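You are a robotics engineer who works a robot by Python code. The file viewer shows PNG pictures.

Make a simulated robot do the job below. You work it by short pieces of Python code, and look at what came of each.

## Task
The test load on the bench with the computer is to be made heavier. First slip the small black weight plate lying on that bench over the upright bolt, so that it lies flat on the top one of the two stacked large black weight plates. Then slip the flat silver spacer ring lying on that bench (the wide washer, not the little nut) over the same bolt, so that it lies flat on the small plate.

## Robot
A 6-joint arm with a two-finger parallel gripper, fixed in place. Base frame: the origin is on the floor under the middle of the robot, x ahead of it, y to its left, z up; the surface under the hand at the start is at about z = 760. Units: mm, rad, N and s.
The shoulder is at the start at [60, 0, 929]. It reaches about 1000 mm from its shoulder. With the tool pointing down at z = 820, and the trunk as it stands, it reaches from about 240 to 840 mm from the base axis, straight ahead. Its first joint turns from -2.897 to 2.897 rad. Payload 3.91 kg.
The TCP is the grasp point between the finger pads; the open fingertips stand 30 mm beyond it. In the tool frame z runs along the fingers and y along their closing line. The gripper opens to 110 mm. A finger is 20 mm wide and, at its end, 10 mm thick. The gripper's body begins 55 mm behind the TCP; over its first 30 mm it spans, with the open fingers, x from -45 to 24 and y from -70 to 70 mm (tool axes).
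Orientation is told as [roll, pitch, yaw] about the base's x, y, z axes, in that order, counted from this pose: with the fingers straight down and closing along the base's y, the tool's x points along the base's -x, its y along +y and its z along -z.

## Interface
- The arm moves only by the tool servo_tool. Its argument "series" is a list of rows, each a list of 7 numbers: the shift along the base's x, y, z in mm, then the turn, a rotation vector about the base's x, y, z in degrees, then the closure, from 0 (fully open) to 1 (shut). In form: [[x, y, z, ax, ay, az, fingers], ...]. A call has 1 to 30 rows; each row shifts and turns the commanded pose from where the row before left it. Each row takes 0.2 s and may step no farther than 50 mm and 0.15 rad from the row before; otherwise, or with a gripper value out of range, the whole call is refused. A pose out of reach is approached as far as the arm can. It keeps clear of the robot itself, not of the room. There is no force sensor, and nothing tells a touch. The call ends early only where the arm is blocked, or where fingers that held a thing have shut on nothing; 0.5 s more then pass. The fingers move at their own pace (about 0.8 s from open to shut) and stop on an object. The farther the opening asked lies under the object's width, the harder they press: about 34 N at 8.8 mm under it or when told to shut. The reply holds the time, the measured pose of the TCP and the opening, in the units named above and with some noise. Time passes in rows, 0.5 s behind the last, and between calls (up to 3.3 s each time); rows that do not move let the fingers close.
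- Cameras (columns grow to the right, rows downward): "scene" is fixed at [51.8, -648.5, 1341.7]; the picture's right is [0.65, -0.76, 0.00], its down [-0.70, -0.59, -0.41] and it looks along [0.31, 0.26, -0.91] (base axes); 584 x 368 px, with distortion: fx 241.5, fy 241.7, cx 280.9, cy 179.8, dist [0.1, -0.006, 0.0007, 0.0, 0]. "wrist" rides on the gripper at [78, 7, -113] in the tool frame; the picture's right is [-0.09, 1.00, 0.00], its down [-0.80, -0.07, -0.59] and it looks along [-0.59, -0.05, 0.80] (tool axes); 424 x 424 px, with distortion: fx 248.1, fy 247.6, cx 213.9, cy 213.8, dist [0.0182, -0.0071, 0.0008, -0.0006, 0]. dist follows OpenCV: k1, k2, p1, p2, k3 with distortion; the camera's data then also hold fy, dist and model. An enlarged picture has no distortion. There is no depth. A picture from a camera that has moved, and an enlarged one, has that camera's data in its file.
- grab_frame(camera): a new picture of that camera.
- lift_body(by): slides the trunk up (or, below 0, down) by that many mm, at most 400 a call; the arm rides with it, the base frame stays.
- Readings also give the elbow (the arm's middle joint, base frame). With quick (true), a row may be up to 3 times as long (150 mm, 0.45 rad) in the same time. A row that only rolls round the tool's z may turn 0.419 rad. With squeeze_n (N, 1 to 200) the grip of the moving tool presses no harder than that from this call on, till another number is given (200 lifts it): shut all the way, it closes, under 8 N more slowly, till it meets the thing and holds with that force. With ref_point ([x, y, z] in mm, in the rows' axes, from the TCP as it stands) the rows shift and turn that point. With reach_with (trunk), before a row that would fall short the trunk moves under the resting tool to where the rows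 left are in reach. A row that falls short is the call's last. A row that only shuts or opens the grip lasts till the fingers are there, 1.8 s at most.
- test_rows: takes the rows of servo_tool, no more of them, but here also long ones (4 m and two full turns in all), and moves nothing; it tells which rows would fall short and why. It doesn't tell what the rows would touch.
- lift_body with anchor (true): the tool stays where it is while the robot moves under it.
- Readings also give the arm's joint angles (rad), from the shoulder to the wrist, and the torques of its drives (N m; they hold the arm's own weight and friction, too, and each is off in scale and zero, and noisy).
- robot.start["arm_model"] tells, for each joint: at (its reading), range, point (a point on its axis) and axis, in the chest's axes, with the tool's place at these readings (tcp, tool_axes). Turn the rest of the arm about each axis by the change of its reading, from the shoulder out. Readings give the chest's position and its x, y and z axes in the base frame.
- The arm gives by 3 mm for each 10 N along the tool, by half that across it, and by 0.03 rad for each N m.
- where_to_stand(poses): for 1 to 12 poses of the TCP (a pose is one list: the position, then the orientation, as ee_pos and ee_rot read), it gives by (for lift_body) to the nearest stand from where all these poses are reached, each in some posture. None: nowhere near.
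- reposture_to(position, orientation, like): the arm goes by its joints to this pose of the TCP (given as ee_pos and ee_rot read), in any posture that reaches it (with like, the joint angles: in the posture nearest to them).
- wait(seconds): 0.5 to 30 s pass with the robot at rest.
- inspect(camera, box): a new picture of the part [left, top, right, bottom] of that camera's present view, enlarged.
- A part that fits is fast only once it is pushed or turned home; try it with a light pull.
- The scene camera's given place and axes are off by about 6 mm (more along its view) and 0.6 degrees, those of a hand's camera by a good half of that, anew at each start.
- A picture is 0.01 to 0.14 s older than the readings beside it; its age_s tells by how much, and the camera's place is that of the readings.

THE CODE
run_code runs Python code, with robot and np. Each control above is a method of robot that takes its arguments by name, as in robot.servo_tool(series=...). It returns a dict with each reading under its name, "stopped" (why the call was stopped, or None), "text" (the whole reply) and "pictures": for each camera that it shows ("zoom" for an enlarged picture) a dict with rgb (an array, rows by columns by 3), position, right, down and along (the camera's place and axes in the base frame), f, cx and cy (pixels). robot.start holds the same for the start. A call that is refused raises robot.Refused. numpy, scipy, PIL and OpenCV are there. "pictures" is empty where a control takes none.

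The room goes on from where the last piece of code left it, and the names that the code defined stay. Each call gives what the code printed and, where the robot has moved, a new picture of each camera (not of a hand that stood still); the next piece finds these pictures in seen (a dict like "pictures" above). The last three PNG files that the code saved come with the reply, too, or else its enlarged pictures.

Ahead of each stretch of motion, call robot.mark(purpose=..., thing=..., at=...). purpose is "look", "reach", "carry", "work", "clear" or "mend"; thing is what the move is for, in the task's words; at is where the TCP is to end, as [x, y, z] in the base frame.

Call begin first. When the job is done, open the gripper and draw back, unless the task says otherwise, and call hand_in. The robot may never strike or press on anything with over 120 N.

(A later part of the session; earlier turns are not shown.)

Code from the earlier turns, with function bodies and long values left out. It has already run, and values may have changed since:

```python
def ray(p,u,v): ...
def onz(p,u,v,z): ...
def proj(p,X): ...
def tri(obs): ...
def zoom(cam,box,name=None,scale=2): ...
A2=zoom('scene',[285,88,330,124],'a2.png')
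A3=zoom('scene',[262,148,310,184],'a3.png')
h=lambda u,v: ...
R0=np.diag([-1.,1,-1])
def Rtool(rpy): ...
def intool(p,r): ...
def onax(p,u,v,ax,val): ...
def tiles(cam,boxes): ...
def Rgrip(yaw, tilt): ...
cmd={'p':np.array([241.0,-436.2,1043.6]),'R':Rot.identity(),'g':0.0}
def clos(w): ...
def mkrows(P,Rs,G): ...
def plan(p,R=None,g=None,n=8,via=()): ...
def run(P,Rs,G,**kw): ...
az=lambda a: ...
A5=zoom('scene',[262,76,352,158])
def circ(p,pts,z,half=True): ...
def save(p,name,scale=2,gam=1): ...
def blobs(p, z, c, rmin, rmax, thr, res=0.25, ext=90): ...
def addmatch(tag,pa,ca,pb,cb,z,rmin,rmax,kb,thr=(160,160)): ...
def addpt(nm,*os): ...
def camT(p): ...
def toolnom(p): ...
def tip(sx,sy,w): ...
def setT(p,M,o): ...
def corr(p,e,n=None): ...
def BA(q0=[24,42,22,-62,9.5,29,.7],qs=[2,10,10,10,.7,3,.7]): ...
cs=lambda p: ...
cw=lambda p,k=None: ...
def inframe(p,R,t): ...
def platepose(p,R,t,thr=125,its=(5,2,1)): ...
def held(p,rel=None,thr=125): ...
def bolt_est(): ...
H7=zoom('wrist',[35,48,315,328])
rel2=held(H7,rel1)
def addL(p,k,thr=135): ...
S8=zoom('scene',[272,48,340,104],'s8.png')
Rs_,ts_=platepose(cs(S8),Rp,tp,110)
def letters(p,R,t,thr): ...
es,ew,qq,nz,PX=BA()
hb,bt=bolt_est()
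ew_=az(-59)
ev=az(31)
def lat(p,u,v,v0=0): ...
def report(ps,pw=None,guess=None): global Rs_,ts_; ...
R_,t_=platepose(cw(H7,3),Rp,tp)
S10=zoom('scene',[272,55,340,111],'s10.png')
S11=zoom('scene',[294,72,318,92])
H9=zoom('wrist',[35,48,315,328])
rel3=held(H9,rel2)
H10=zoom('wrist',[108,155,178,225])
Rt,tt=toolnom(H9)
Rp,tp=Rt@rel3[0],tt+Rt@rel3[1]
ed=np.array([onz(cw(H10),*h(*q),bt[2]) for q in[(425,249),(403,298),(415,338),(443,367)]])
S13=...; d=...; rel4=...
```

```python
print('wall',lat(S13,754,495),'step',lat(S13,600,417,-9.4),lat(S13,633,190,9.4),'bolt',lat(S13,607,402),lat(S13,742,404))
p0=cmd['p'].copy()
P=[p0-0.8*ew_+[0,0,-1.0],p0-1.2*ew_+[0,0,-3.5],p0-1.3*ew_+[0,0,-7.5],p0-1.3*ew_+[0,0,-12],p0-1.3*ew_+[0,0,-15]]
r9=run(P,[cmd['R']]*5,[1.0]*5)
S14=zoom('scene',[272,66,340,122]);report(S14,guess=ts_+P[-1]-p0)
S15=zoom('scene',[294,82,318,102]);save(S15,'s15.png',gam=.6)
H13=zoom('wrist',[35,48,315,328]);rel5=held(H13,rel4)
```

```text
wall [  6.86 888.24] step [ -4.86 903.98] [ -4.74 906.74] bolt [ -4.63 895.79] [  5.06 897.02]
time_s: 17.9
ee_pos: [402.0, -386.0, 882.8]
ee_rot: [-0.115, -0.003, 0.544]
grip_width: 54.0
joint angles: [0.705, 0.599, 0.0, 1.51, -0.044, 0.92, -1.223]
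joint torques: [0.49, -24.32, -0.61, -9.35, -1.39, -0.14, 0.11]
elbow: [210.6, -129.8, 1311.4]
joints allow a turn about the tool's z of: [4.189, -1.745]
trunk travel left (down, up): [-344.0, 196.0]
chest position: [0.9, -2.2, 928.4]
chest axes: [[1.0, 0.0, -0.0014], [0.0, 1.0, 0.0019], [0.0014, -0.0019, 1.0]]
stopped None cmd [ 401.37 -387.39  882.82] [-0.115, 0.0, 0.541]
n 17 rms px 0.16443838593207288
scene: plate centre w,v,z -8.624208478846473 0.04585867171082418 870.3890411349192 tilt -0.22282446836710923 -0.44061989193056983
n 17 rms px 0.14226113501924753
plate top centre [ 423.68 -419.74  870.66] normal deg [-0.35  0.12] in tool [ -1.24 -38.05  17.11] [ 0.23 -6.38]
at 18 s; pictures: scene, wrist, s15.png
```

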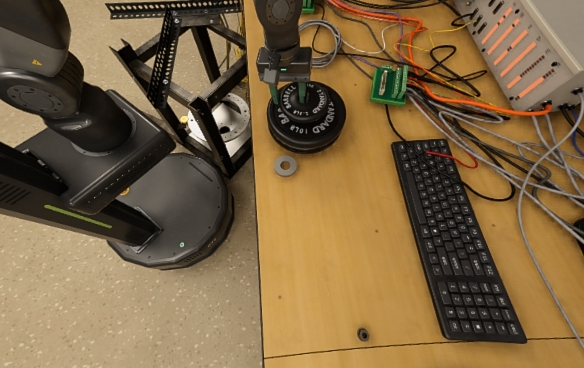

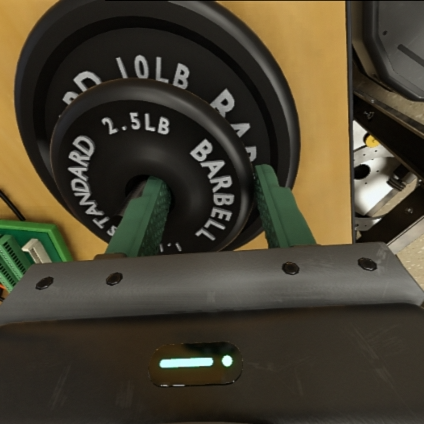

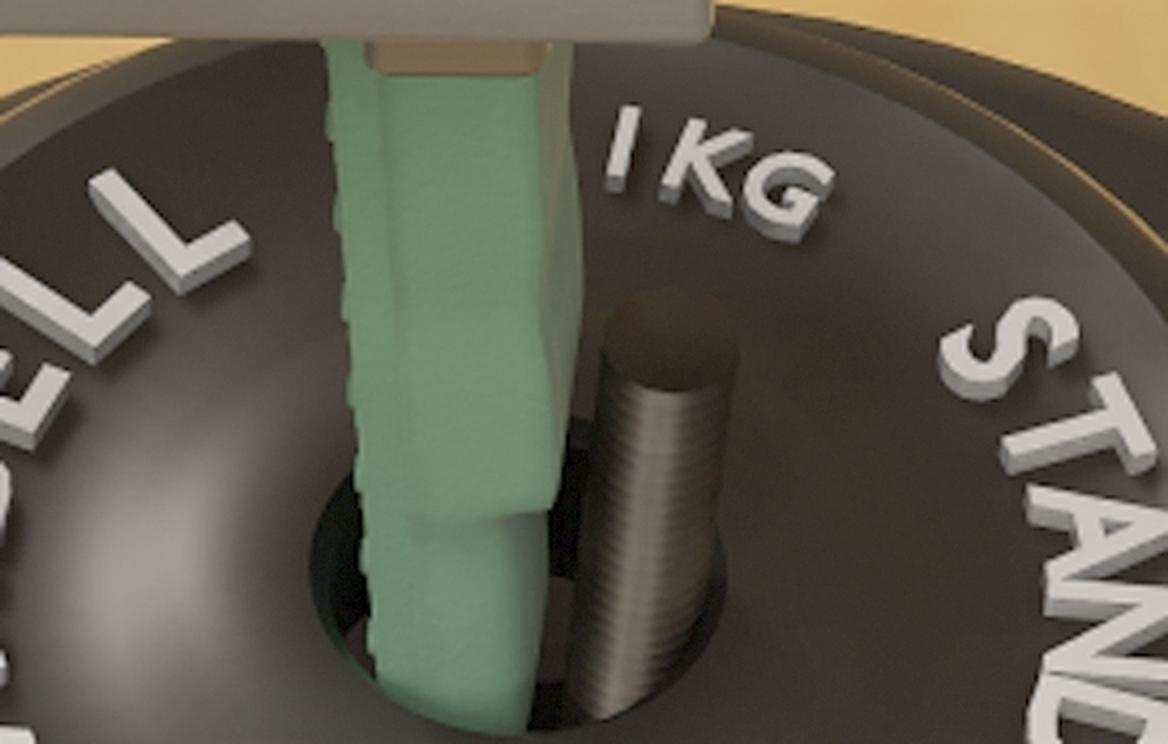

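```python
d=0.7*ew_+np.array([0,0,-22.5])
r10=run(*plan(cmd['p']+d,n=6))
S16=zoom('scene',[272,72,340,128],'s16.png');report(S16,guess=ts_+d)
S17=zoom('scene',[294,86,318,110]);save(S17,'s17.png',gam=.6)
H14=zoom('wrist',[35,48,315,328]);rel6=held(H14,rel5);save(H14,'h14.png',gam=.6)
```

```text
time_s: 19.5
ee_pos: [401.8, -386.4, 862.8]
ee_rot: [-0.105, 0.0, 0.543]
grip_width: 54.0
joint angles: [0.705, 0.635, 0.0, 1.517, -0.044, 0.89, -1.222]
joint torques: [0.24, -21.24, -0.8, -7.97, -1.02, -1.04, 0.11]
elbow: [223.3, -137.9, 1303.3]
joints allow a turn about the tool's z of: [4.189, -1.745]
trunk travel left (down, up): [-344.0, 196.0]
chest position: [0.5, -1.7, 928.6]
chest axes: [[1.0, 0.0001, -0.0009], [-0.0001, 1.0, 0.0013], [0.0009, -0.0013, 1.0]]
stopped None cmd [ 401.73 -387.99  860.32] [-0.115, 0.0, 0.541]
n 15 rms px 0.14862525312999628
scene: plate centre w,v,z -8.643556671302631 1.054402609100151 850.0727125355759 tilt 0.474667891506825 -0.30068043637125746
n 15 rms px 0.15336951479033978
plate top centre [ 423.89 -419.56  849.91] normal deg [ 0.22 -0.59] in tool [ -1.22 -38.06  17.14] [ 0.28 -6.41]
at 20 s; pictures: scene, wrist, s16.png, s17.png, h14.png
```

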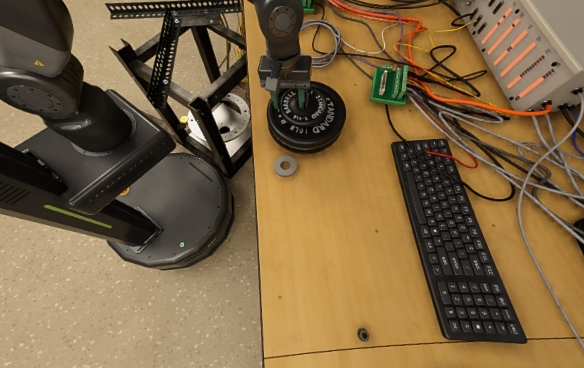

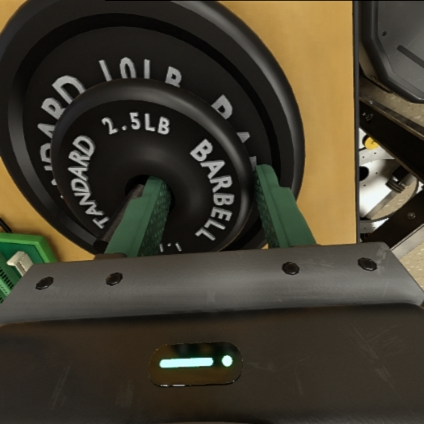

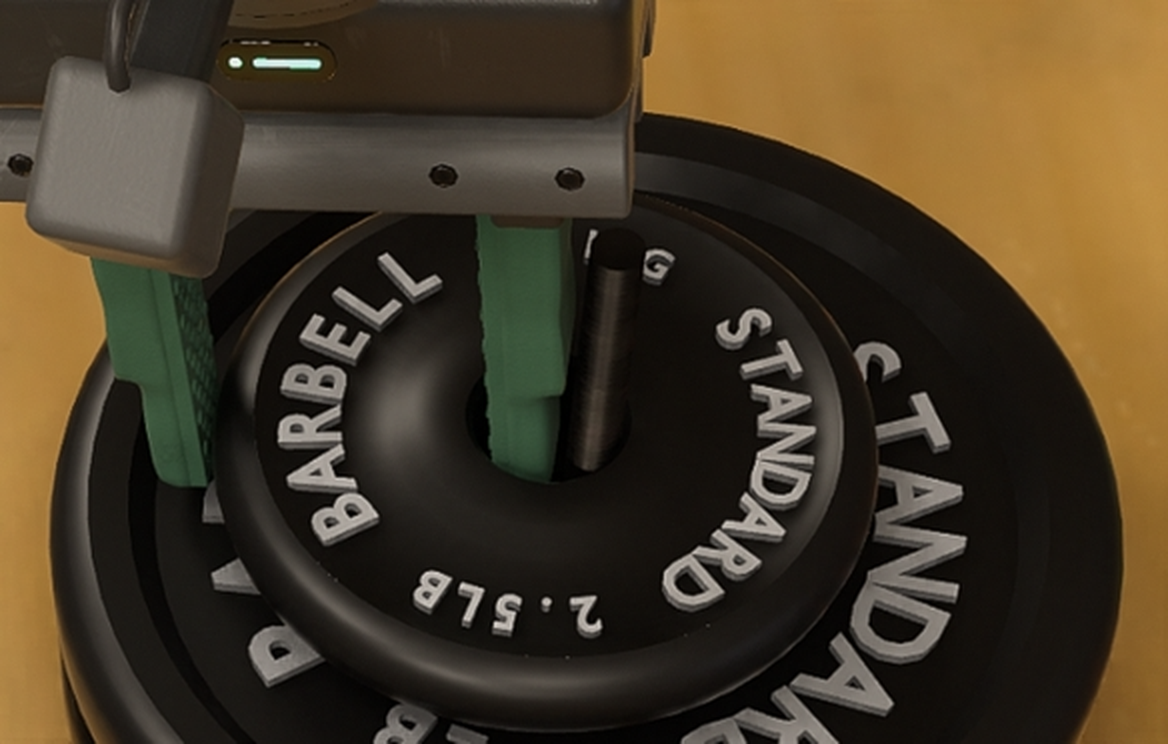

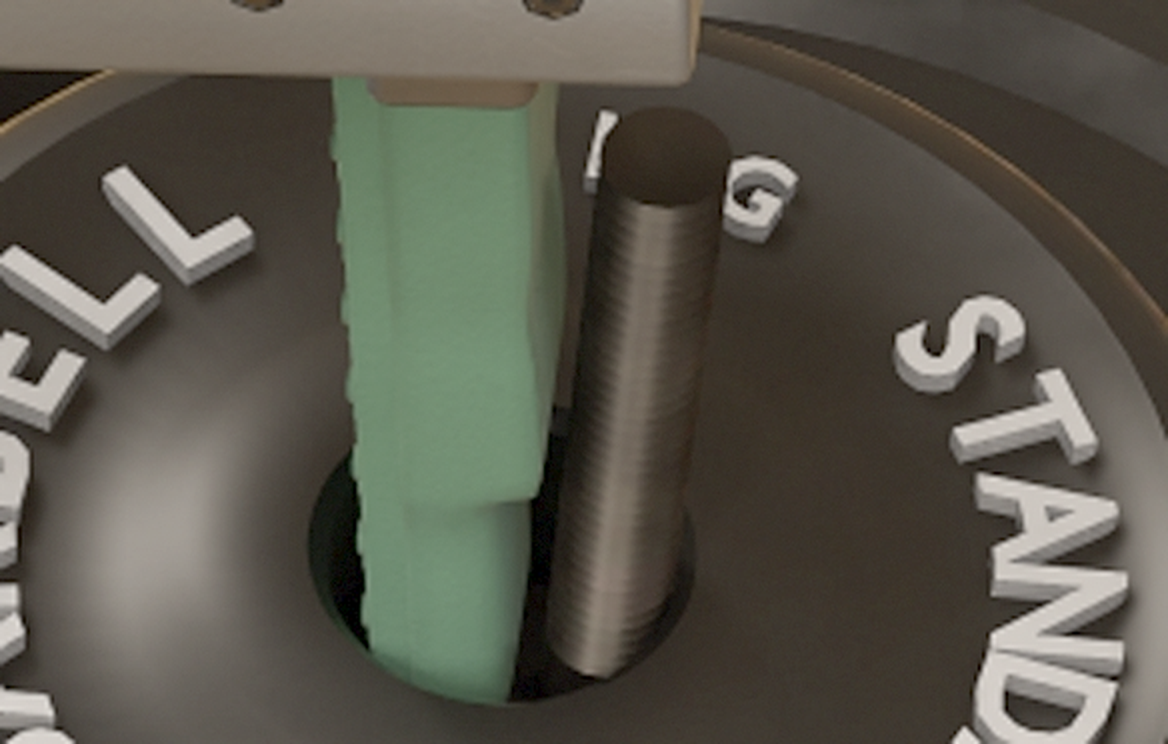

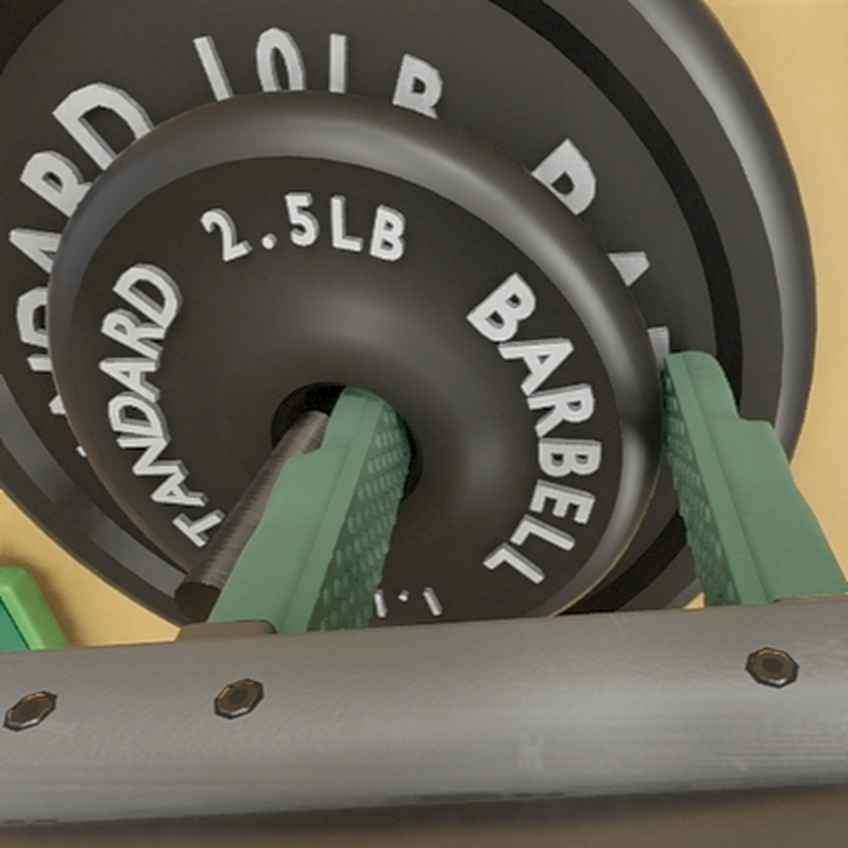

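```python
up=-(cmd['R'].as_matrix()@R0)[:,2]
tg=cmd['p']+up*50
robot.mark(purpose='clear',thing='small black weight plate',at=tg.tolist())
r11=run([cmd['p']+[0,0,.5]-0.3*ew_]*2,[cmd['R']]*2,[clos(58)]*2)
S18=zoom('scene',[272,72,340,128],'s18.png');report(S18)
S19=zoom('scene',[294,86,318,110]);save(S19,'s19.png',gam=.6)
if r11['grip_width']>56.8:
    r12=run(*plan(tg,n=6))
    S20=zoom('scene',[272,72,340,128],'s20.png');report(S20)
```

```text
time_s: 20.4
ee_pos: [401.5, -385.9, 863.0]
ee_rot: [-0.103, 0.0, 0.542]
grip_width: 58.4
joint angles: [0.705, 0.637, 0.0, 1.513, -0.04, 0.895, -1.223]
joint torques: [0.46, -17.93, -0.57, -6.06, -1.03, -0.76, 0.12]
elbow: [223.7, -139.3, 1305.9]
joints allow a turn about the tool's z of: [4.189, -1.745]
trunk travel left (down, up): [-344.0, 196.0]
chest position: [0.4, -0.4, 928.7]
chest axes: [[1.0, 0.0, -0.0004], [0.0, 1.0, 0.0007], [0.0004, -0.0007, 1.0]]
stopped None cmd [ 401.57 -387.73  860.82] [-0.115, 0.0, 0.541]
n 17 rms px 0.16933730834471702
scene: plate centre w,v,z -8.094037503106371 1.0505577842115679 847.0670846279679 tilt -0.08019647052255317 -0.16952348687849997
time_s: 22.2
ee_pos: [399.2, -383.0, 910.2]
ee_rot: [-0.109, -0.001, 0.542]
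grip_width: 58.3
joint angles: [0.703, 0.557, 0.0, 1.485, -0.042, 0.993, -1.223]
joint torques: [0.11, -18.11, -0.64, -7.2, -0.93, -0.04, 0.09]
elbow: [200.3, -122.3, 1323.4]
joints allow a turn about the tool's z of: [4.189, -1.745]
trunk travel left (down, up): [-344.0, 196.0]
chest position: [0.3, -1.5, 928.5]
chest axes: [[1.0, 0.0, -0.0007], [0.0, 1.0, 0.0011], [0.0007, -0.0011, 1.0]]
stopped None cmd [ 398.77 -383.06  909.98] [-0.115, 0.0, 0.541]
n 18 rms px 0.22652528803838176
scene: plate centre w,v,z -7.99485796839919 1.1346269179131239 846.9626047538918 tilt -0.020957116042387255 -0.11813051899537665
at 22 s; pictures: scene, wrist, s18.png, s19.png, s20.png
```

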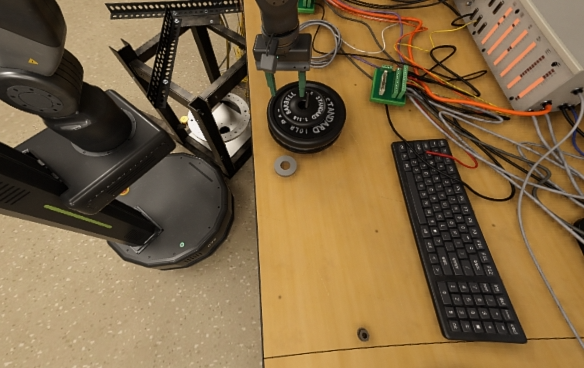

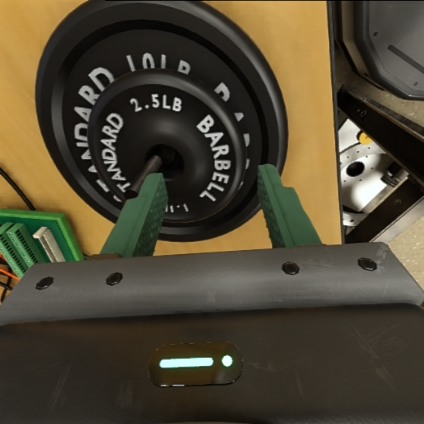

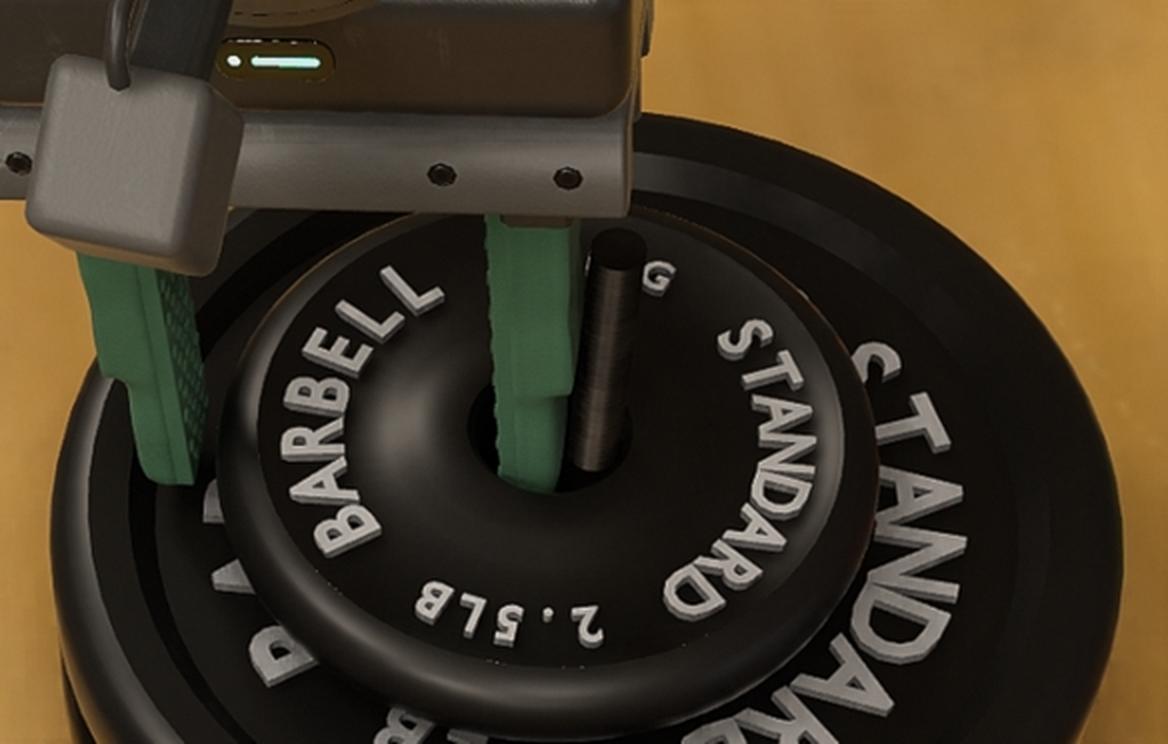

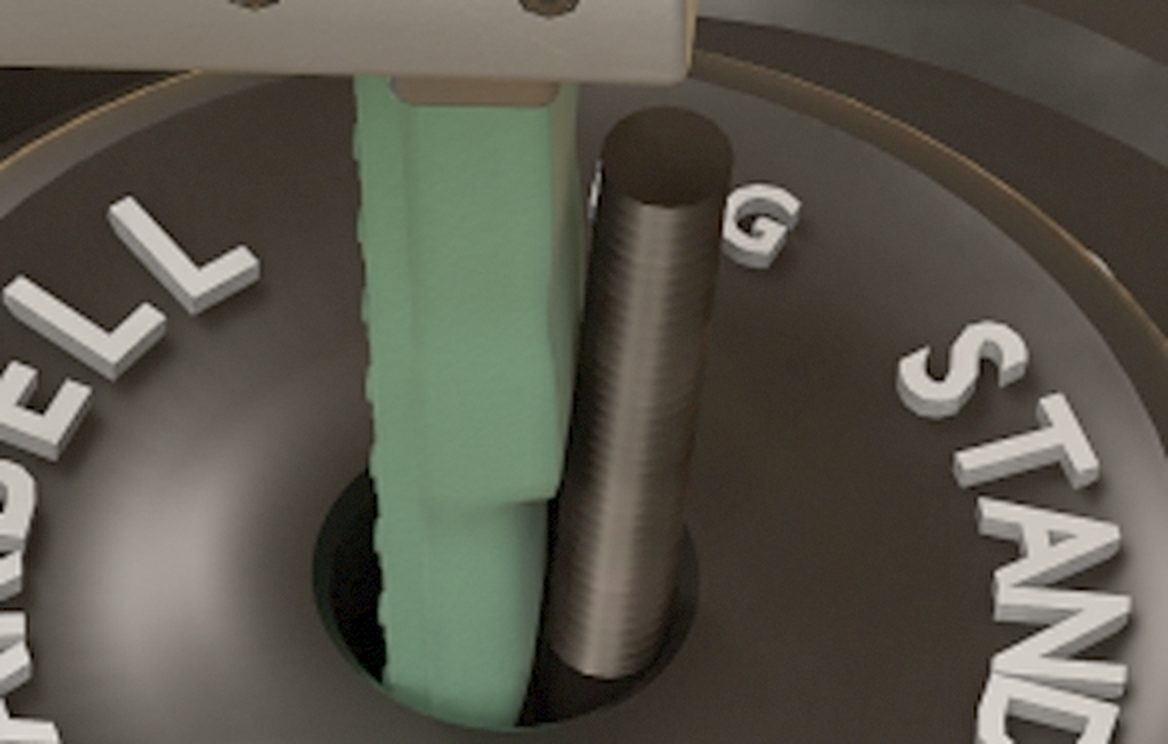

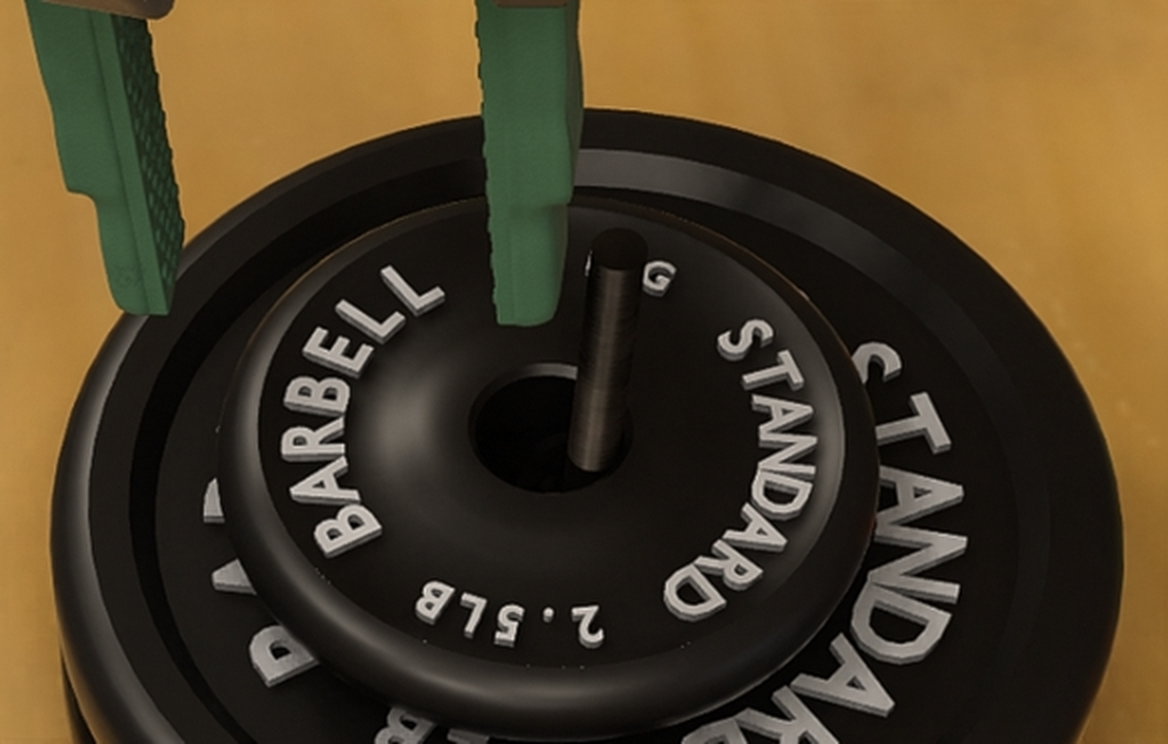

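```python
plate_seat=ts_.copy()
wc_=PX['washer'].copy();Rw=Rgrip(17,0)
tg=np.array([wc_[0]-.5,wc_[1],815])
P,Rs,Gs=plan(tg,Rw,clos(78),n=11,via=[[310,-440,915],[286,-472,915]])
Gs[:2]=[cmd['g']]*2
def clear(P,Rs,Gs):
    for p,R,g in zip(P,Rs,Gs):
        w=110*(1-g)/2;M=R.as_matrix()@R0
        pts=np.array([[x,sy*(w+t),z] for x in(-10,10) for sy in(-1,1) for t,z in((0,30),(10,30),(15,0))]+[[x,y,-55] for x in(-45,24) for y in(-70,-35,0,35,70)])@M.T+p
        r=np.linalg.norm(pts[:,:2]-bt[:2],axis=1)
        print(p,'stack',np.maximum(r-106,pts[:,2]-833).min().round(1),'small',np.maximum(r-73,pts[:,2]-848).min().round(1),'bolt',np.maximum(r-5,pts[:,2]-897).min().round(1))
        yield min(np.maximum(r-106,pts[:,2]-833).min(),np.maximum(r-73,pts[:,2]-848).min(),np.maximum(r-5,pts[:,2]-897).min())
m=min(clear(P,Rs,Gs));t=robot.test_rows(series=mkrows(P,Rs,Gs))['text'];print(m,t)
if m>5 and 'every row' in t:
    robot.mark(purpose='reach',thing='flat silver spacer ring',at=[wc_[0],wc_[1],792])
    r13=run(P,Rs,Gs)
    K1=zoom('wrist',[130,75,300,245],'k1.png');K2=zoom('scene',[250,130,320,186],'k2.png')
```

```text
[ 394.68 -385.7   910.21] stack 43.0 small 28.0 bolt 5.9
[ 383.53 -393.01  910.81] stack 43.9 small 28.9 bolt 10.2
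[ 367.05 -404.19  911.49] stack 44.0 small 29.0 bolt 27.7
[ 347.01 -418.52  911.48] stack 44.6 small 30.5 bolt 53.4
[ 325.37 -435.19  908.79] stack 42.6 small 33.4 bolt 66.8
[ 305.45 -452.25  898.46] stack 33.1 small 40.5 bolt 73.1
[ 293.72 -463.82  876.95] stack 24.9 small 57.9 bolt 90.0
[ 289.95 -468.27  853.08] stack 31.6 small 58.7 bolt 94.3
[ 289.28 -469.41  833.2 ] stack 33.6 small 39.9 bolt 95.1
[ 289.47 -469.42  819.86] stack 34.1 small 26.9 bolt 94.9
[ 289.62 -469.32  815.  ] stack 34.1 small 26.7 bolt 94.7
5.945622096351201 every row is in reach
time_s: 24.6
ee_pos: [289.7, -468.7, 813.8]
ee_rot: [0.002, -0.001, 0.298]
grip_width: 78.3
joint angles: [0.988, 0.756, 0.0, 1.459, 0.0, 0.925, -1.285]
joint torques: [0.08, -22.25, -0.63, -5.63, -0.85, 0.0, 0.09]
elbow: [202.1, -216.3, 1275.8]
joints allow a turn about the tool's z of: [4.189, -1.745]
trunk travel left (down, up): [-344.0, 196.0]
chest position: [0.2, -2.0, 928.5]
chest axes: [[1.0, 0.0, -0.0005], [0.0, 1.0, 0.0017], [0.0005, -0.0017, 1.0]]
stopped None cmd [ 289.62 -469.32  815.  ] [0.0, 0.0, 0.297]
at 25 s; pictures: scene, wrist, k1.png, k2.png
```

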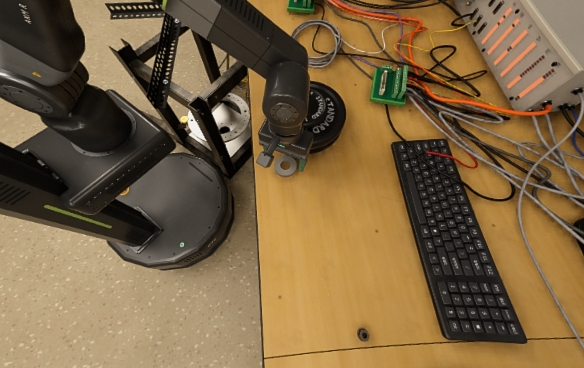

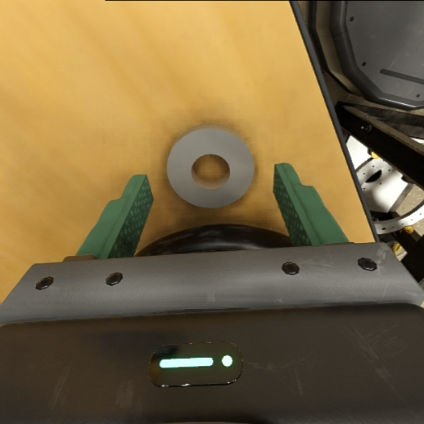

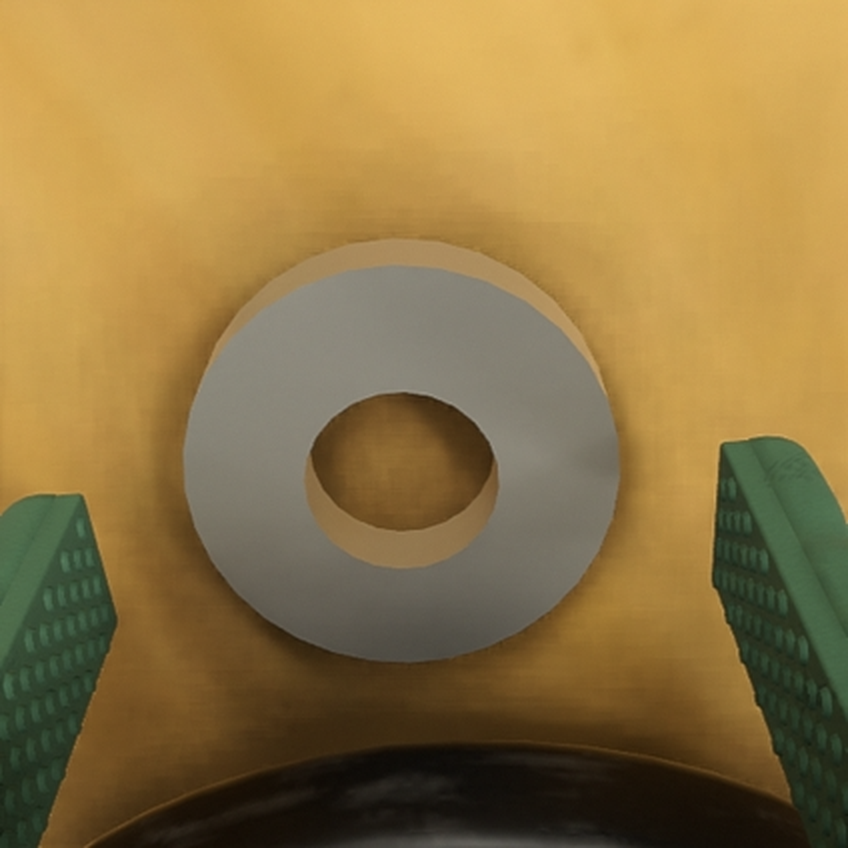

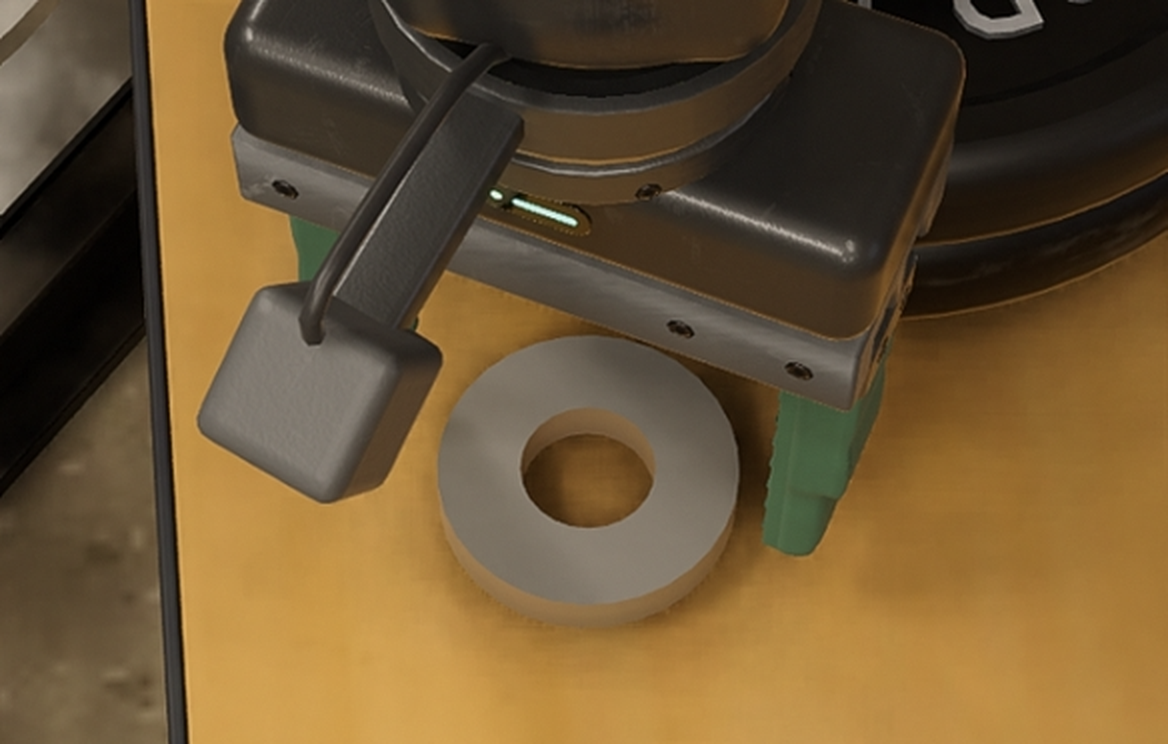

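```python
wo=[(183,460),(620,470),(400,265),(405,662),(217,350),(606,396),(240,598),(565,598)];wi=[(304,478),(499,480),(402,392),(402,568)]
c1=circ(cw(K1),wo,772.8);print(c1,circ(cw(K1),wi,772.8),circ(cw(K1),[(312,460),(340,509),(402,531),(465,509),(494,462)],761.5),toolnom(K1)[1])
print(circ(cs(A3),[(335,356),(805,362),(570,151),(570,568),(400,211),(745,220),(735,507),(400,502)],772.8))
dxy=c1[:2]-toolnom(K1)[1][:2];print(dxy)
if np.linalg.norm(dxy)<4:
    tg=np.r_[cmd['p'][:2]+dxy,792.8]
    robot.mark(purpose='reach',thing='flat silver spacer ring',at=tg.tolist())
    P,Rs,Gs=plan(tg,n=4)
    r14=run(P+[P[-1]],Rs+[Rs[-1]],Gs+[1.0])
    K3=zoom('wrist',[120,95,310,285],'k3.png');print(toolnom(K3)[1])
```

```text
[ 290.44 -468.77  772.8    30.27    0.14] [ 290.42 -468.71  772.8    13.5     0.02] [ 290.55 -468.62  761.5    13.52    0.06] [ 290.45 -468.14  814.18]
[ 290.06 -469.34  772.8    30.07    0.12]
[-0.   -0.63]
time_s: 27.0
ee_pos: [290.3, -470.1, 792.7]
ee_rot: [-0.001, 0.001, 0.297]
grip_width: 58.7
joint angles: [0.99, 0.792, 0.0, 1.468, 0.0, 0.88, -1.286]
joint torques: [1.2, -20.81, -0.79, -4.83, -0.8, 0.06, 0.12]
elbow: [207.9, -226.9, 1268.4]
joints allow a turn about the tool's z of: [4.189, -1.745]
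trunk travel left (down, up): [-344.0, 196.0]
chest position: [0.2, -1.8, 928.5]
chest axes: [[1.0, 0.0001, -0.0005], [-0.0001, 1.0, 0.0015], [0.0005, -0.0015, 1.0]]
stopped None cmd [ 289.62 -469.95  792.8 ] [0.0, 0.0, 0.297]
[ 289.6  -468.76  792.66]
at 27 s; pictures: scene, wrist, k3.png
```

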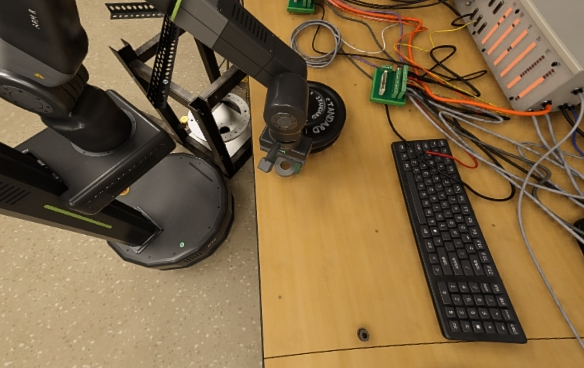

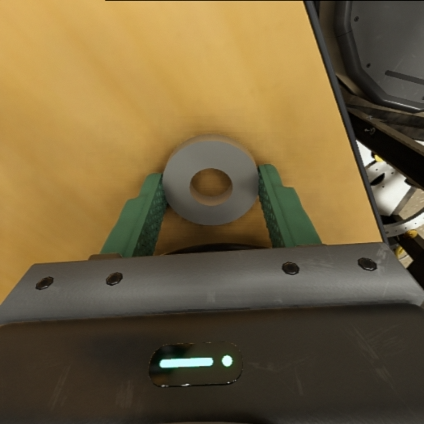

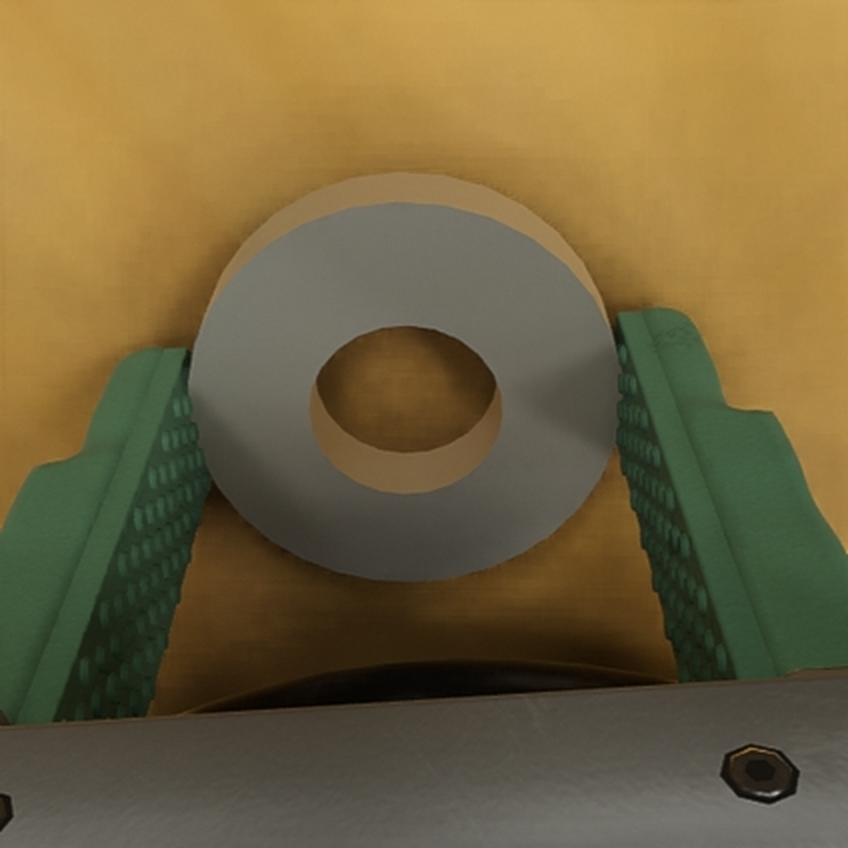

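```python
wi3=[(309,407),(502,411),(406,326),(406,493)]
c3=circ(cw(K3),wi3,772.8);Rt,tt=toolnom(K3);ringT=Rt.T@(c3[:3]-tt);print(c3,ringT)
goal=bt-2.5*ew_
tg=np.array([goal[0],goal[1],bt[2]+11.3+12])-Rw.as_matrix()@R0@ringT-[0.5,0.7,0]
P,Rs,Gs=plan(tg,n=14,via=[[281,-472,900],[272,-474,975],[390,-437,952]])
mm=[]
for a,b in zip([cmd['p']]+P[:-1],P):
    for f in(.5,1):
        p=a+(b-a)*f;r=np.linalg.norm(p[:2]-bt[:2]);zb=p[2]-31.3
        mm.append(min(max(r-30-106,zb-833),max(r-30-73,zb-848),max(r-35,zb-897)))
    print(b,round(mm[-1],1))
t=robot.test_rows(series=mkrows(P,Rs,Gs))['text'];print(t)
if min(mm)>6 and 'every row' in t:
    robot.mark(purpose='carry',thing='flat silver spacer ring',at=[tg[0],tg[1],878])
    r15=run(P,Rs,Gs)
    K4=zoom('wrist',[120,95,310,285],'k4.png');print(toolnom(K4)[1])
    K5=zoom('scene',[272,66,340,122],'k5.png')
```

```text
[ 289.28 -468.91  772.8    13.42    0.03] [ 0.31 -0.09 19.86]
[ 289.3  -470.02  796.79] 9.2
[ 288.4  -470.24  807.95] 10.1
[ 287.14 -470.52  825.1 ] 11.4
[ 286.05 -470.7   847.06] 12.5
[ 286.37 -470.41  872.65] 12.1
[ 290.6  -468.85  900.23] 35.9
[ 303.05 -464.69  926.06] 46.8
[ 325.37 -457.49  942.97] 63.7
[ 351.25 -449.27  949.35] 44.9
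[ 375.63 -441.57  949.58] 21.3
[ 396.47 -435.03  947.  ] 18.7
[ 412.55 -430.    943.58] 15.3
[ 422.88 -426.78  940.69] 12.4
[ 426.52 -425.65  939.5 ] 11.2
every row is in reach
time_s: 30.1
ee_pos: [426.8, -426.5, 939.5]
ee_rot: [0.001, 0.001, 0.297]
grip_width: 58.7
joint angles: [0.742, 0.668, 0.0, 1.196, 0.0, 1.278, -1.04]
joint torques: [0.45, -22.08, -0.65, -7.83, -0.86, 0.02, 0.06]
elbow: [224.0, -156.0, 1298.9]
joints allow a turn about the tool's z of: [4.014, -1.92]
trunk travel left (down, up): [-344.0, 196.0]
chest position: [0.6, -1.7, 928.5]
chest axes: [[1.0, 0.0, -0.0009], [0.0, 1.0, 0.0014], [0.0009, -0.0014, 1.0]]
stopped None cmd [ 426.52 -425.65  939.5 ] [0.0, 0.0, 0.297]
[ 427.42 -426.31  939.33]
at 30 s; pictures: scene, wrist, k4.png, k5.png
```

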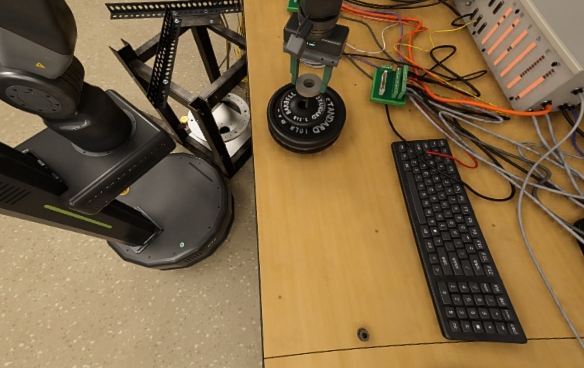

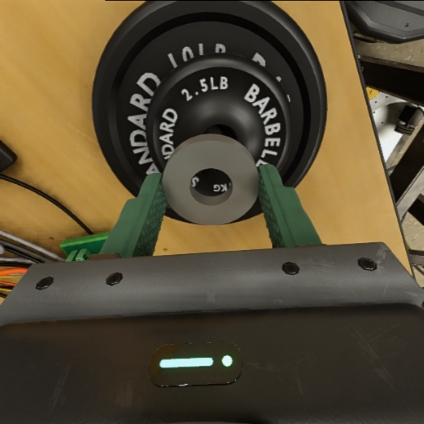

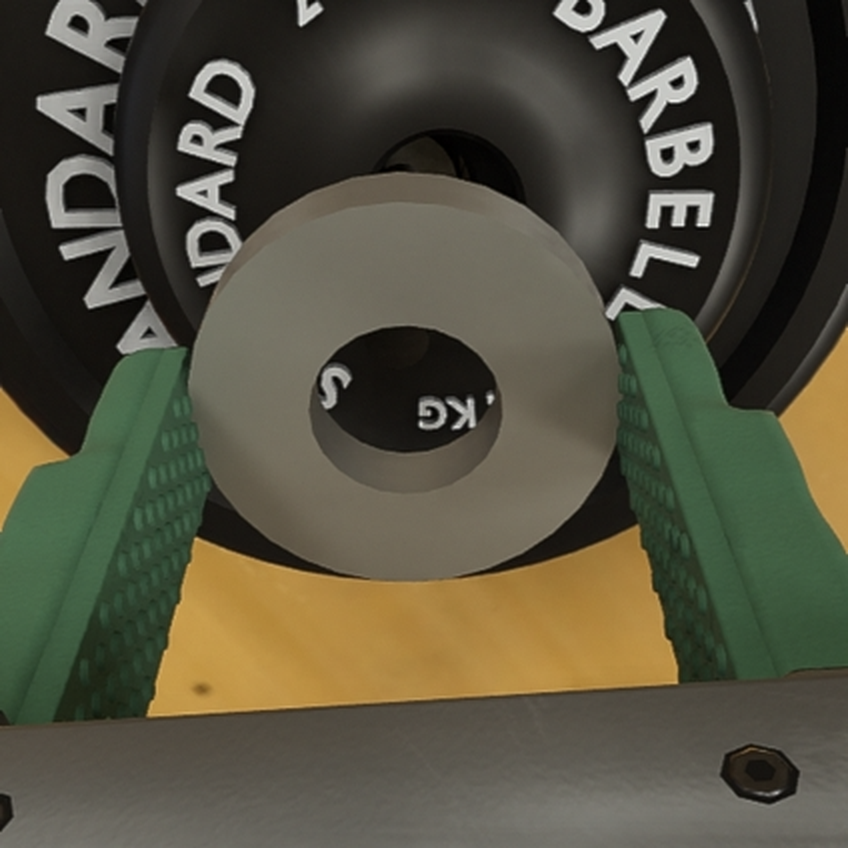

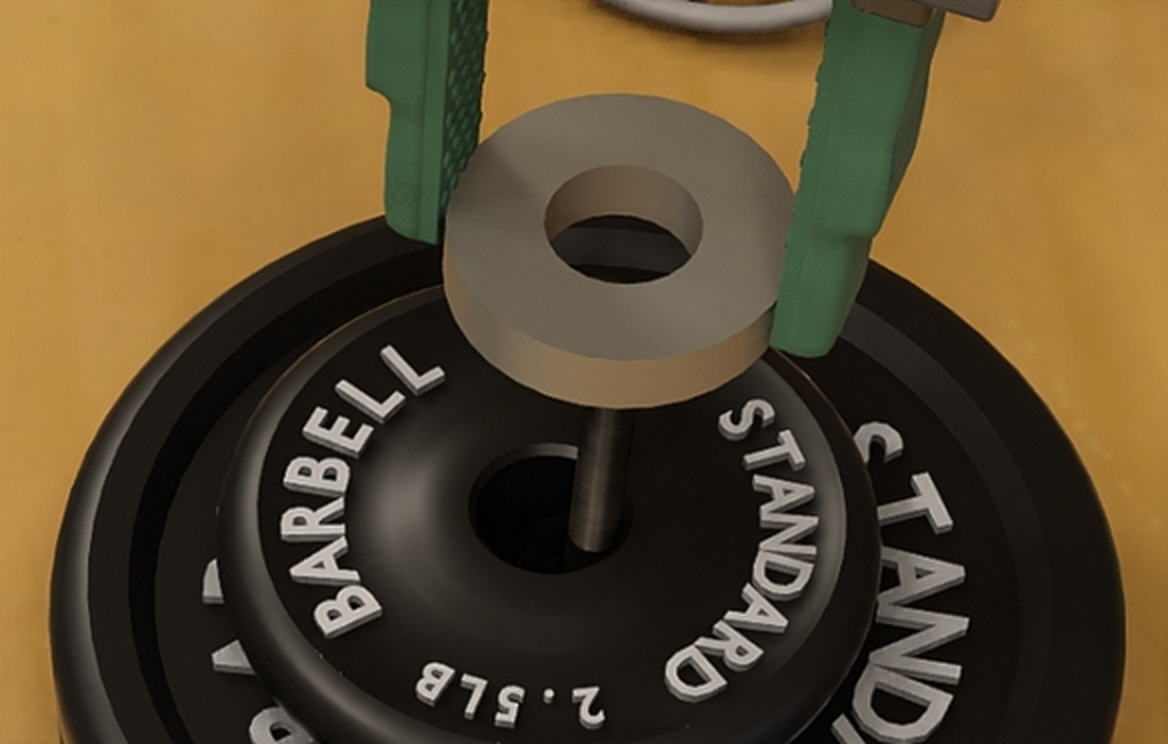

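```python
c5=circ(cs(K5),[(544,222),(703,228),(625,165),(622,283)],919.5);b5=onz(cw(K4),*h(398,340),bt[2]);print(c5,b5,bt)
if np.linalg.norm(c5[:2]-bt[:2])<5 and np.linalg.norm(b5[:2]-bt[:2])<3:
    tg=np.r_[cmd['p'][:2]+[-.5,.3],877.3]
    robot.mark(purpose='carry',thing='flat silver spacer ring',at=tg.tolist())
    r16=run(*plan(tg,n=9))
    K6=zoom('wrist',[120,95,310,285],'k6.png');print(toolnom(K6)[1])
    K7=zoom('scene',[272,72,340,128],'k7.png')
```

```text
[ 427.71 -425.44  919.5    13.38    0.08] [ 427.54 -427.75  896.34] [ 428.04 -427.27  896.34]
time_s: 32.2
ee_pos: [426.1, -424.7, 879.2]
ee_rot: [-0.001, 0.001, 0.297]
grip_width: 58.7
joint angles: [0.742, 0.733, 0.0, 1.271, 0.0, 1.136, -1.04]
joint torques: [1.38, -19.75, -0.58, -5.23, -1.0, -0.07, 0.14]
elbow: [245.1, -170.3, 1280.5]
joints allow a turn about the tool's z of: [4.014, -1.92]
trunk travel left (down, up): [-344.0, 196.0]
chest position: [0.4, -1.4, 928.6]
chest axes: [[1.0, 0.0001, -0.0007], [-0.0001, 1.0, 0.001], [0.0007, -0.001, 1.0]]
stopped None cmd [ 426.02 -425.35  877.3 ] [0.0, 0.0, 0.297]
[ 427.16 -425.19  879.65]
at 32 s; pictures: scene, wrist, k6.png, k7.png
```

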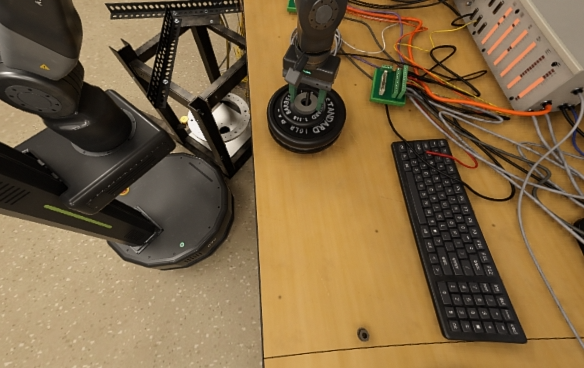

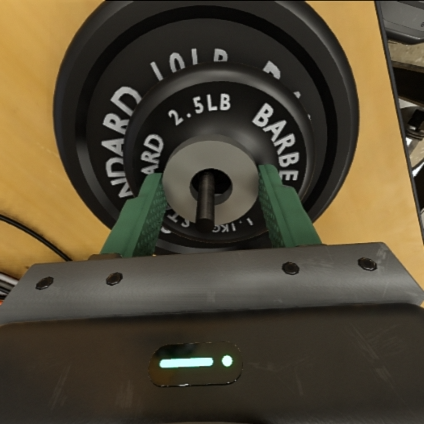

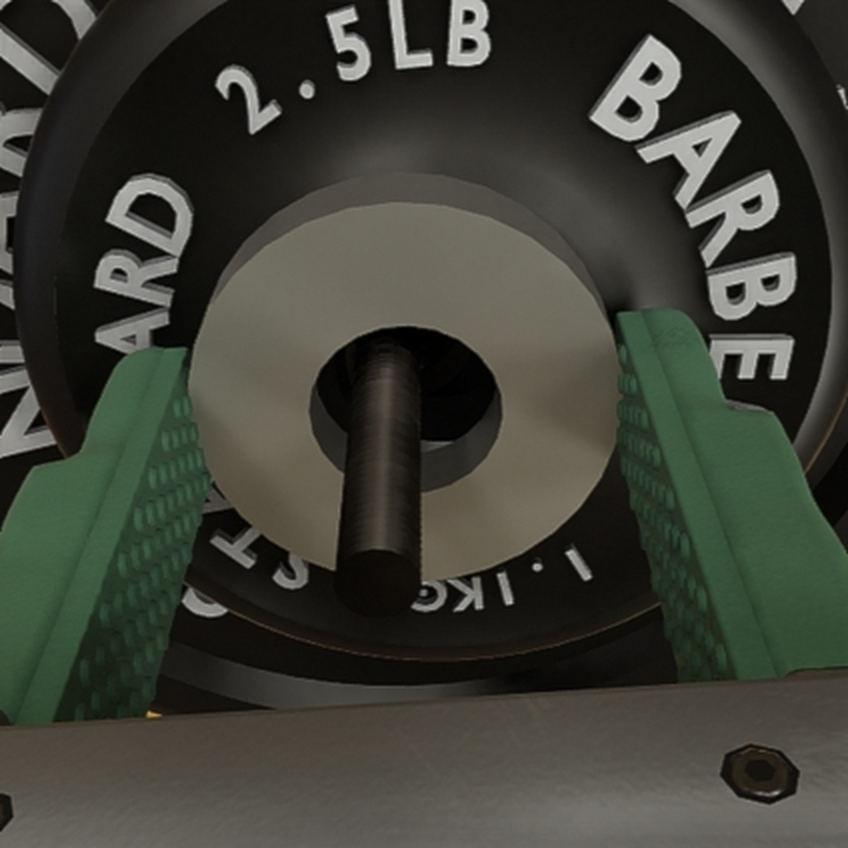

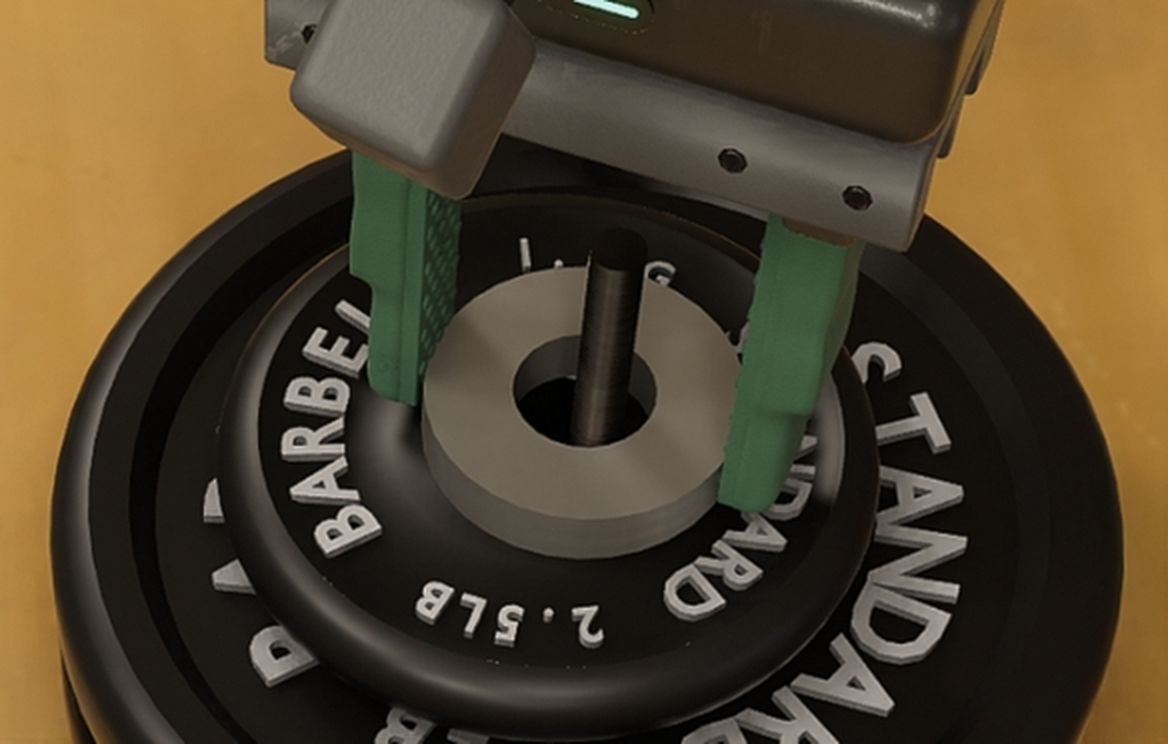

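```python
tg=cmd['p']+[0,0,135]
robot.mark(purpose='clear',thing='flat silver spacer ring',at=tg.tolist())
P,Rs,Gs=plan(tg,g=0.0,n=8)
p0=cmd['p']+[0,0,1.5]
r17=run([p0]*3+P,[cmd['R']]*3+Rs,[0.0]*3+Gs)
K8=zoom('wrist',[120,5,300,185],'k8.png')
K9=zoom('scene',[272,72,340,128],'k9.png');report(K9)
K10=zoom('scene',[262,76,352,158]);save(np.hstack([A5['rgb'],K10['rgb']]),'cmp.png',1)
```

```text
time_s: 35.0
ee_pos: [428.6, -424.8, 1012.2]
ee_rot: [0.003, 0.001, 0.298]
grip_width: 110.0
joint angles: [0.742, 0.609, 0.0, 1.079, 0.0, 1.456, -1.04]
joint torques: [0.59, -20.4, -0.46, -8.15, -0.99, -0.02, 0.13]
elbow: [211.4, -140.0, 1311.3]
joints allow a turn about the tool's z of: [4.014, -1.92]
trunk travel left (down, up): [-344.0, 196.0]
chest position: [0.4, -1.6, 928.5]
chest axes: [[1.0, 0.0, -0.0008], [0.0, 1.0, 0.0013], [0.0008, -0.0013, 1.0]]
stopped None cmd [ 426.02 -425.35 1012.3 ] [0.0, 0.0, 0.297]
n 17 rms px 0.3152767132316931
scene: plate centre w,v,z -7.948529329398507 0.5089684567901311 847.7094097477088 tilt -0.1093657584846602 -0.11133427198247955
at 35 s; pictures: scene, wrist, k8.png, k9.png, cmp.png
```

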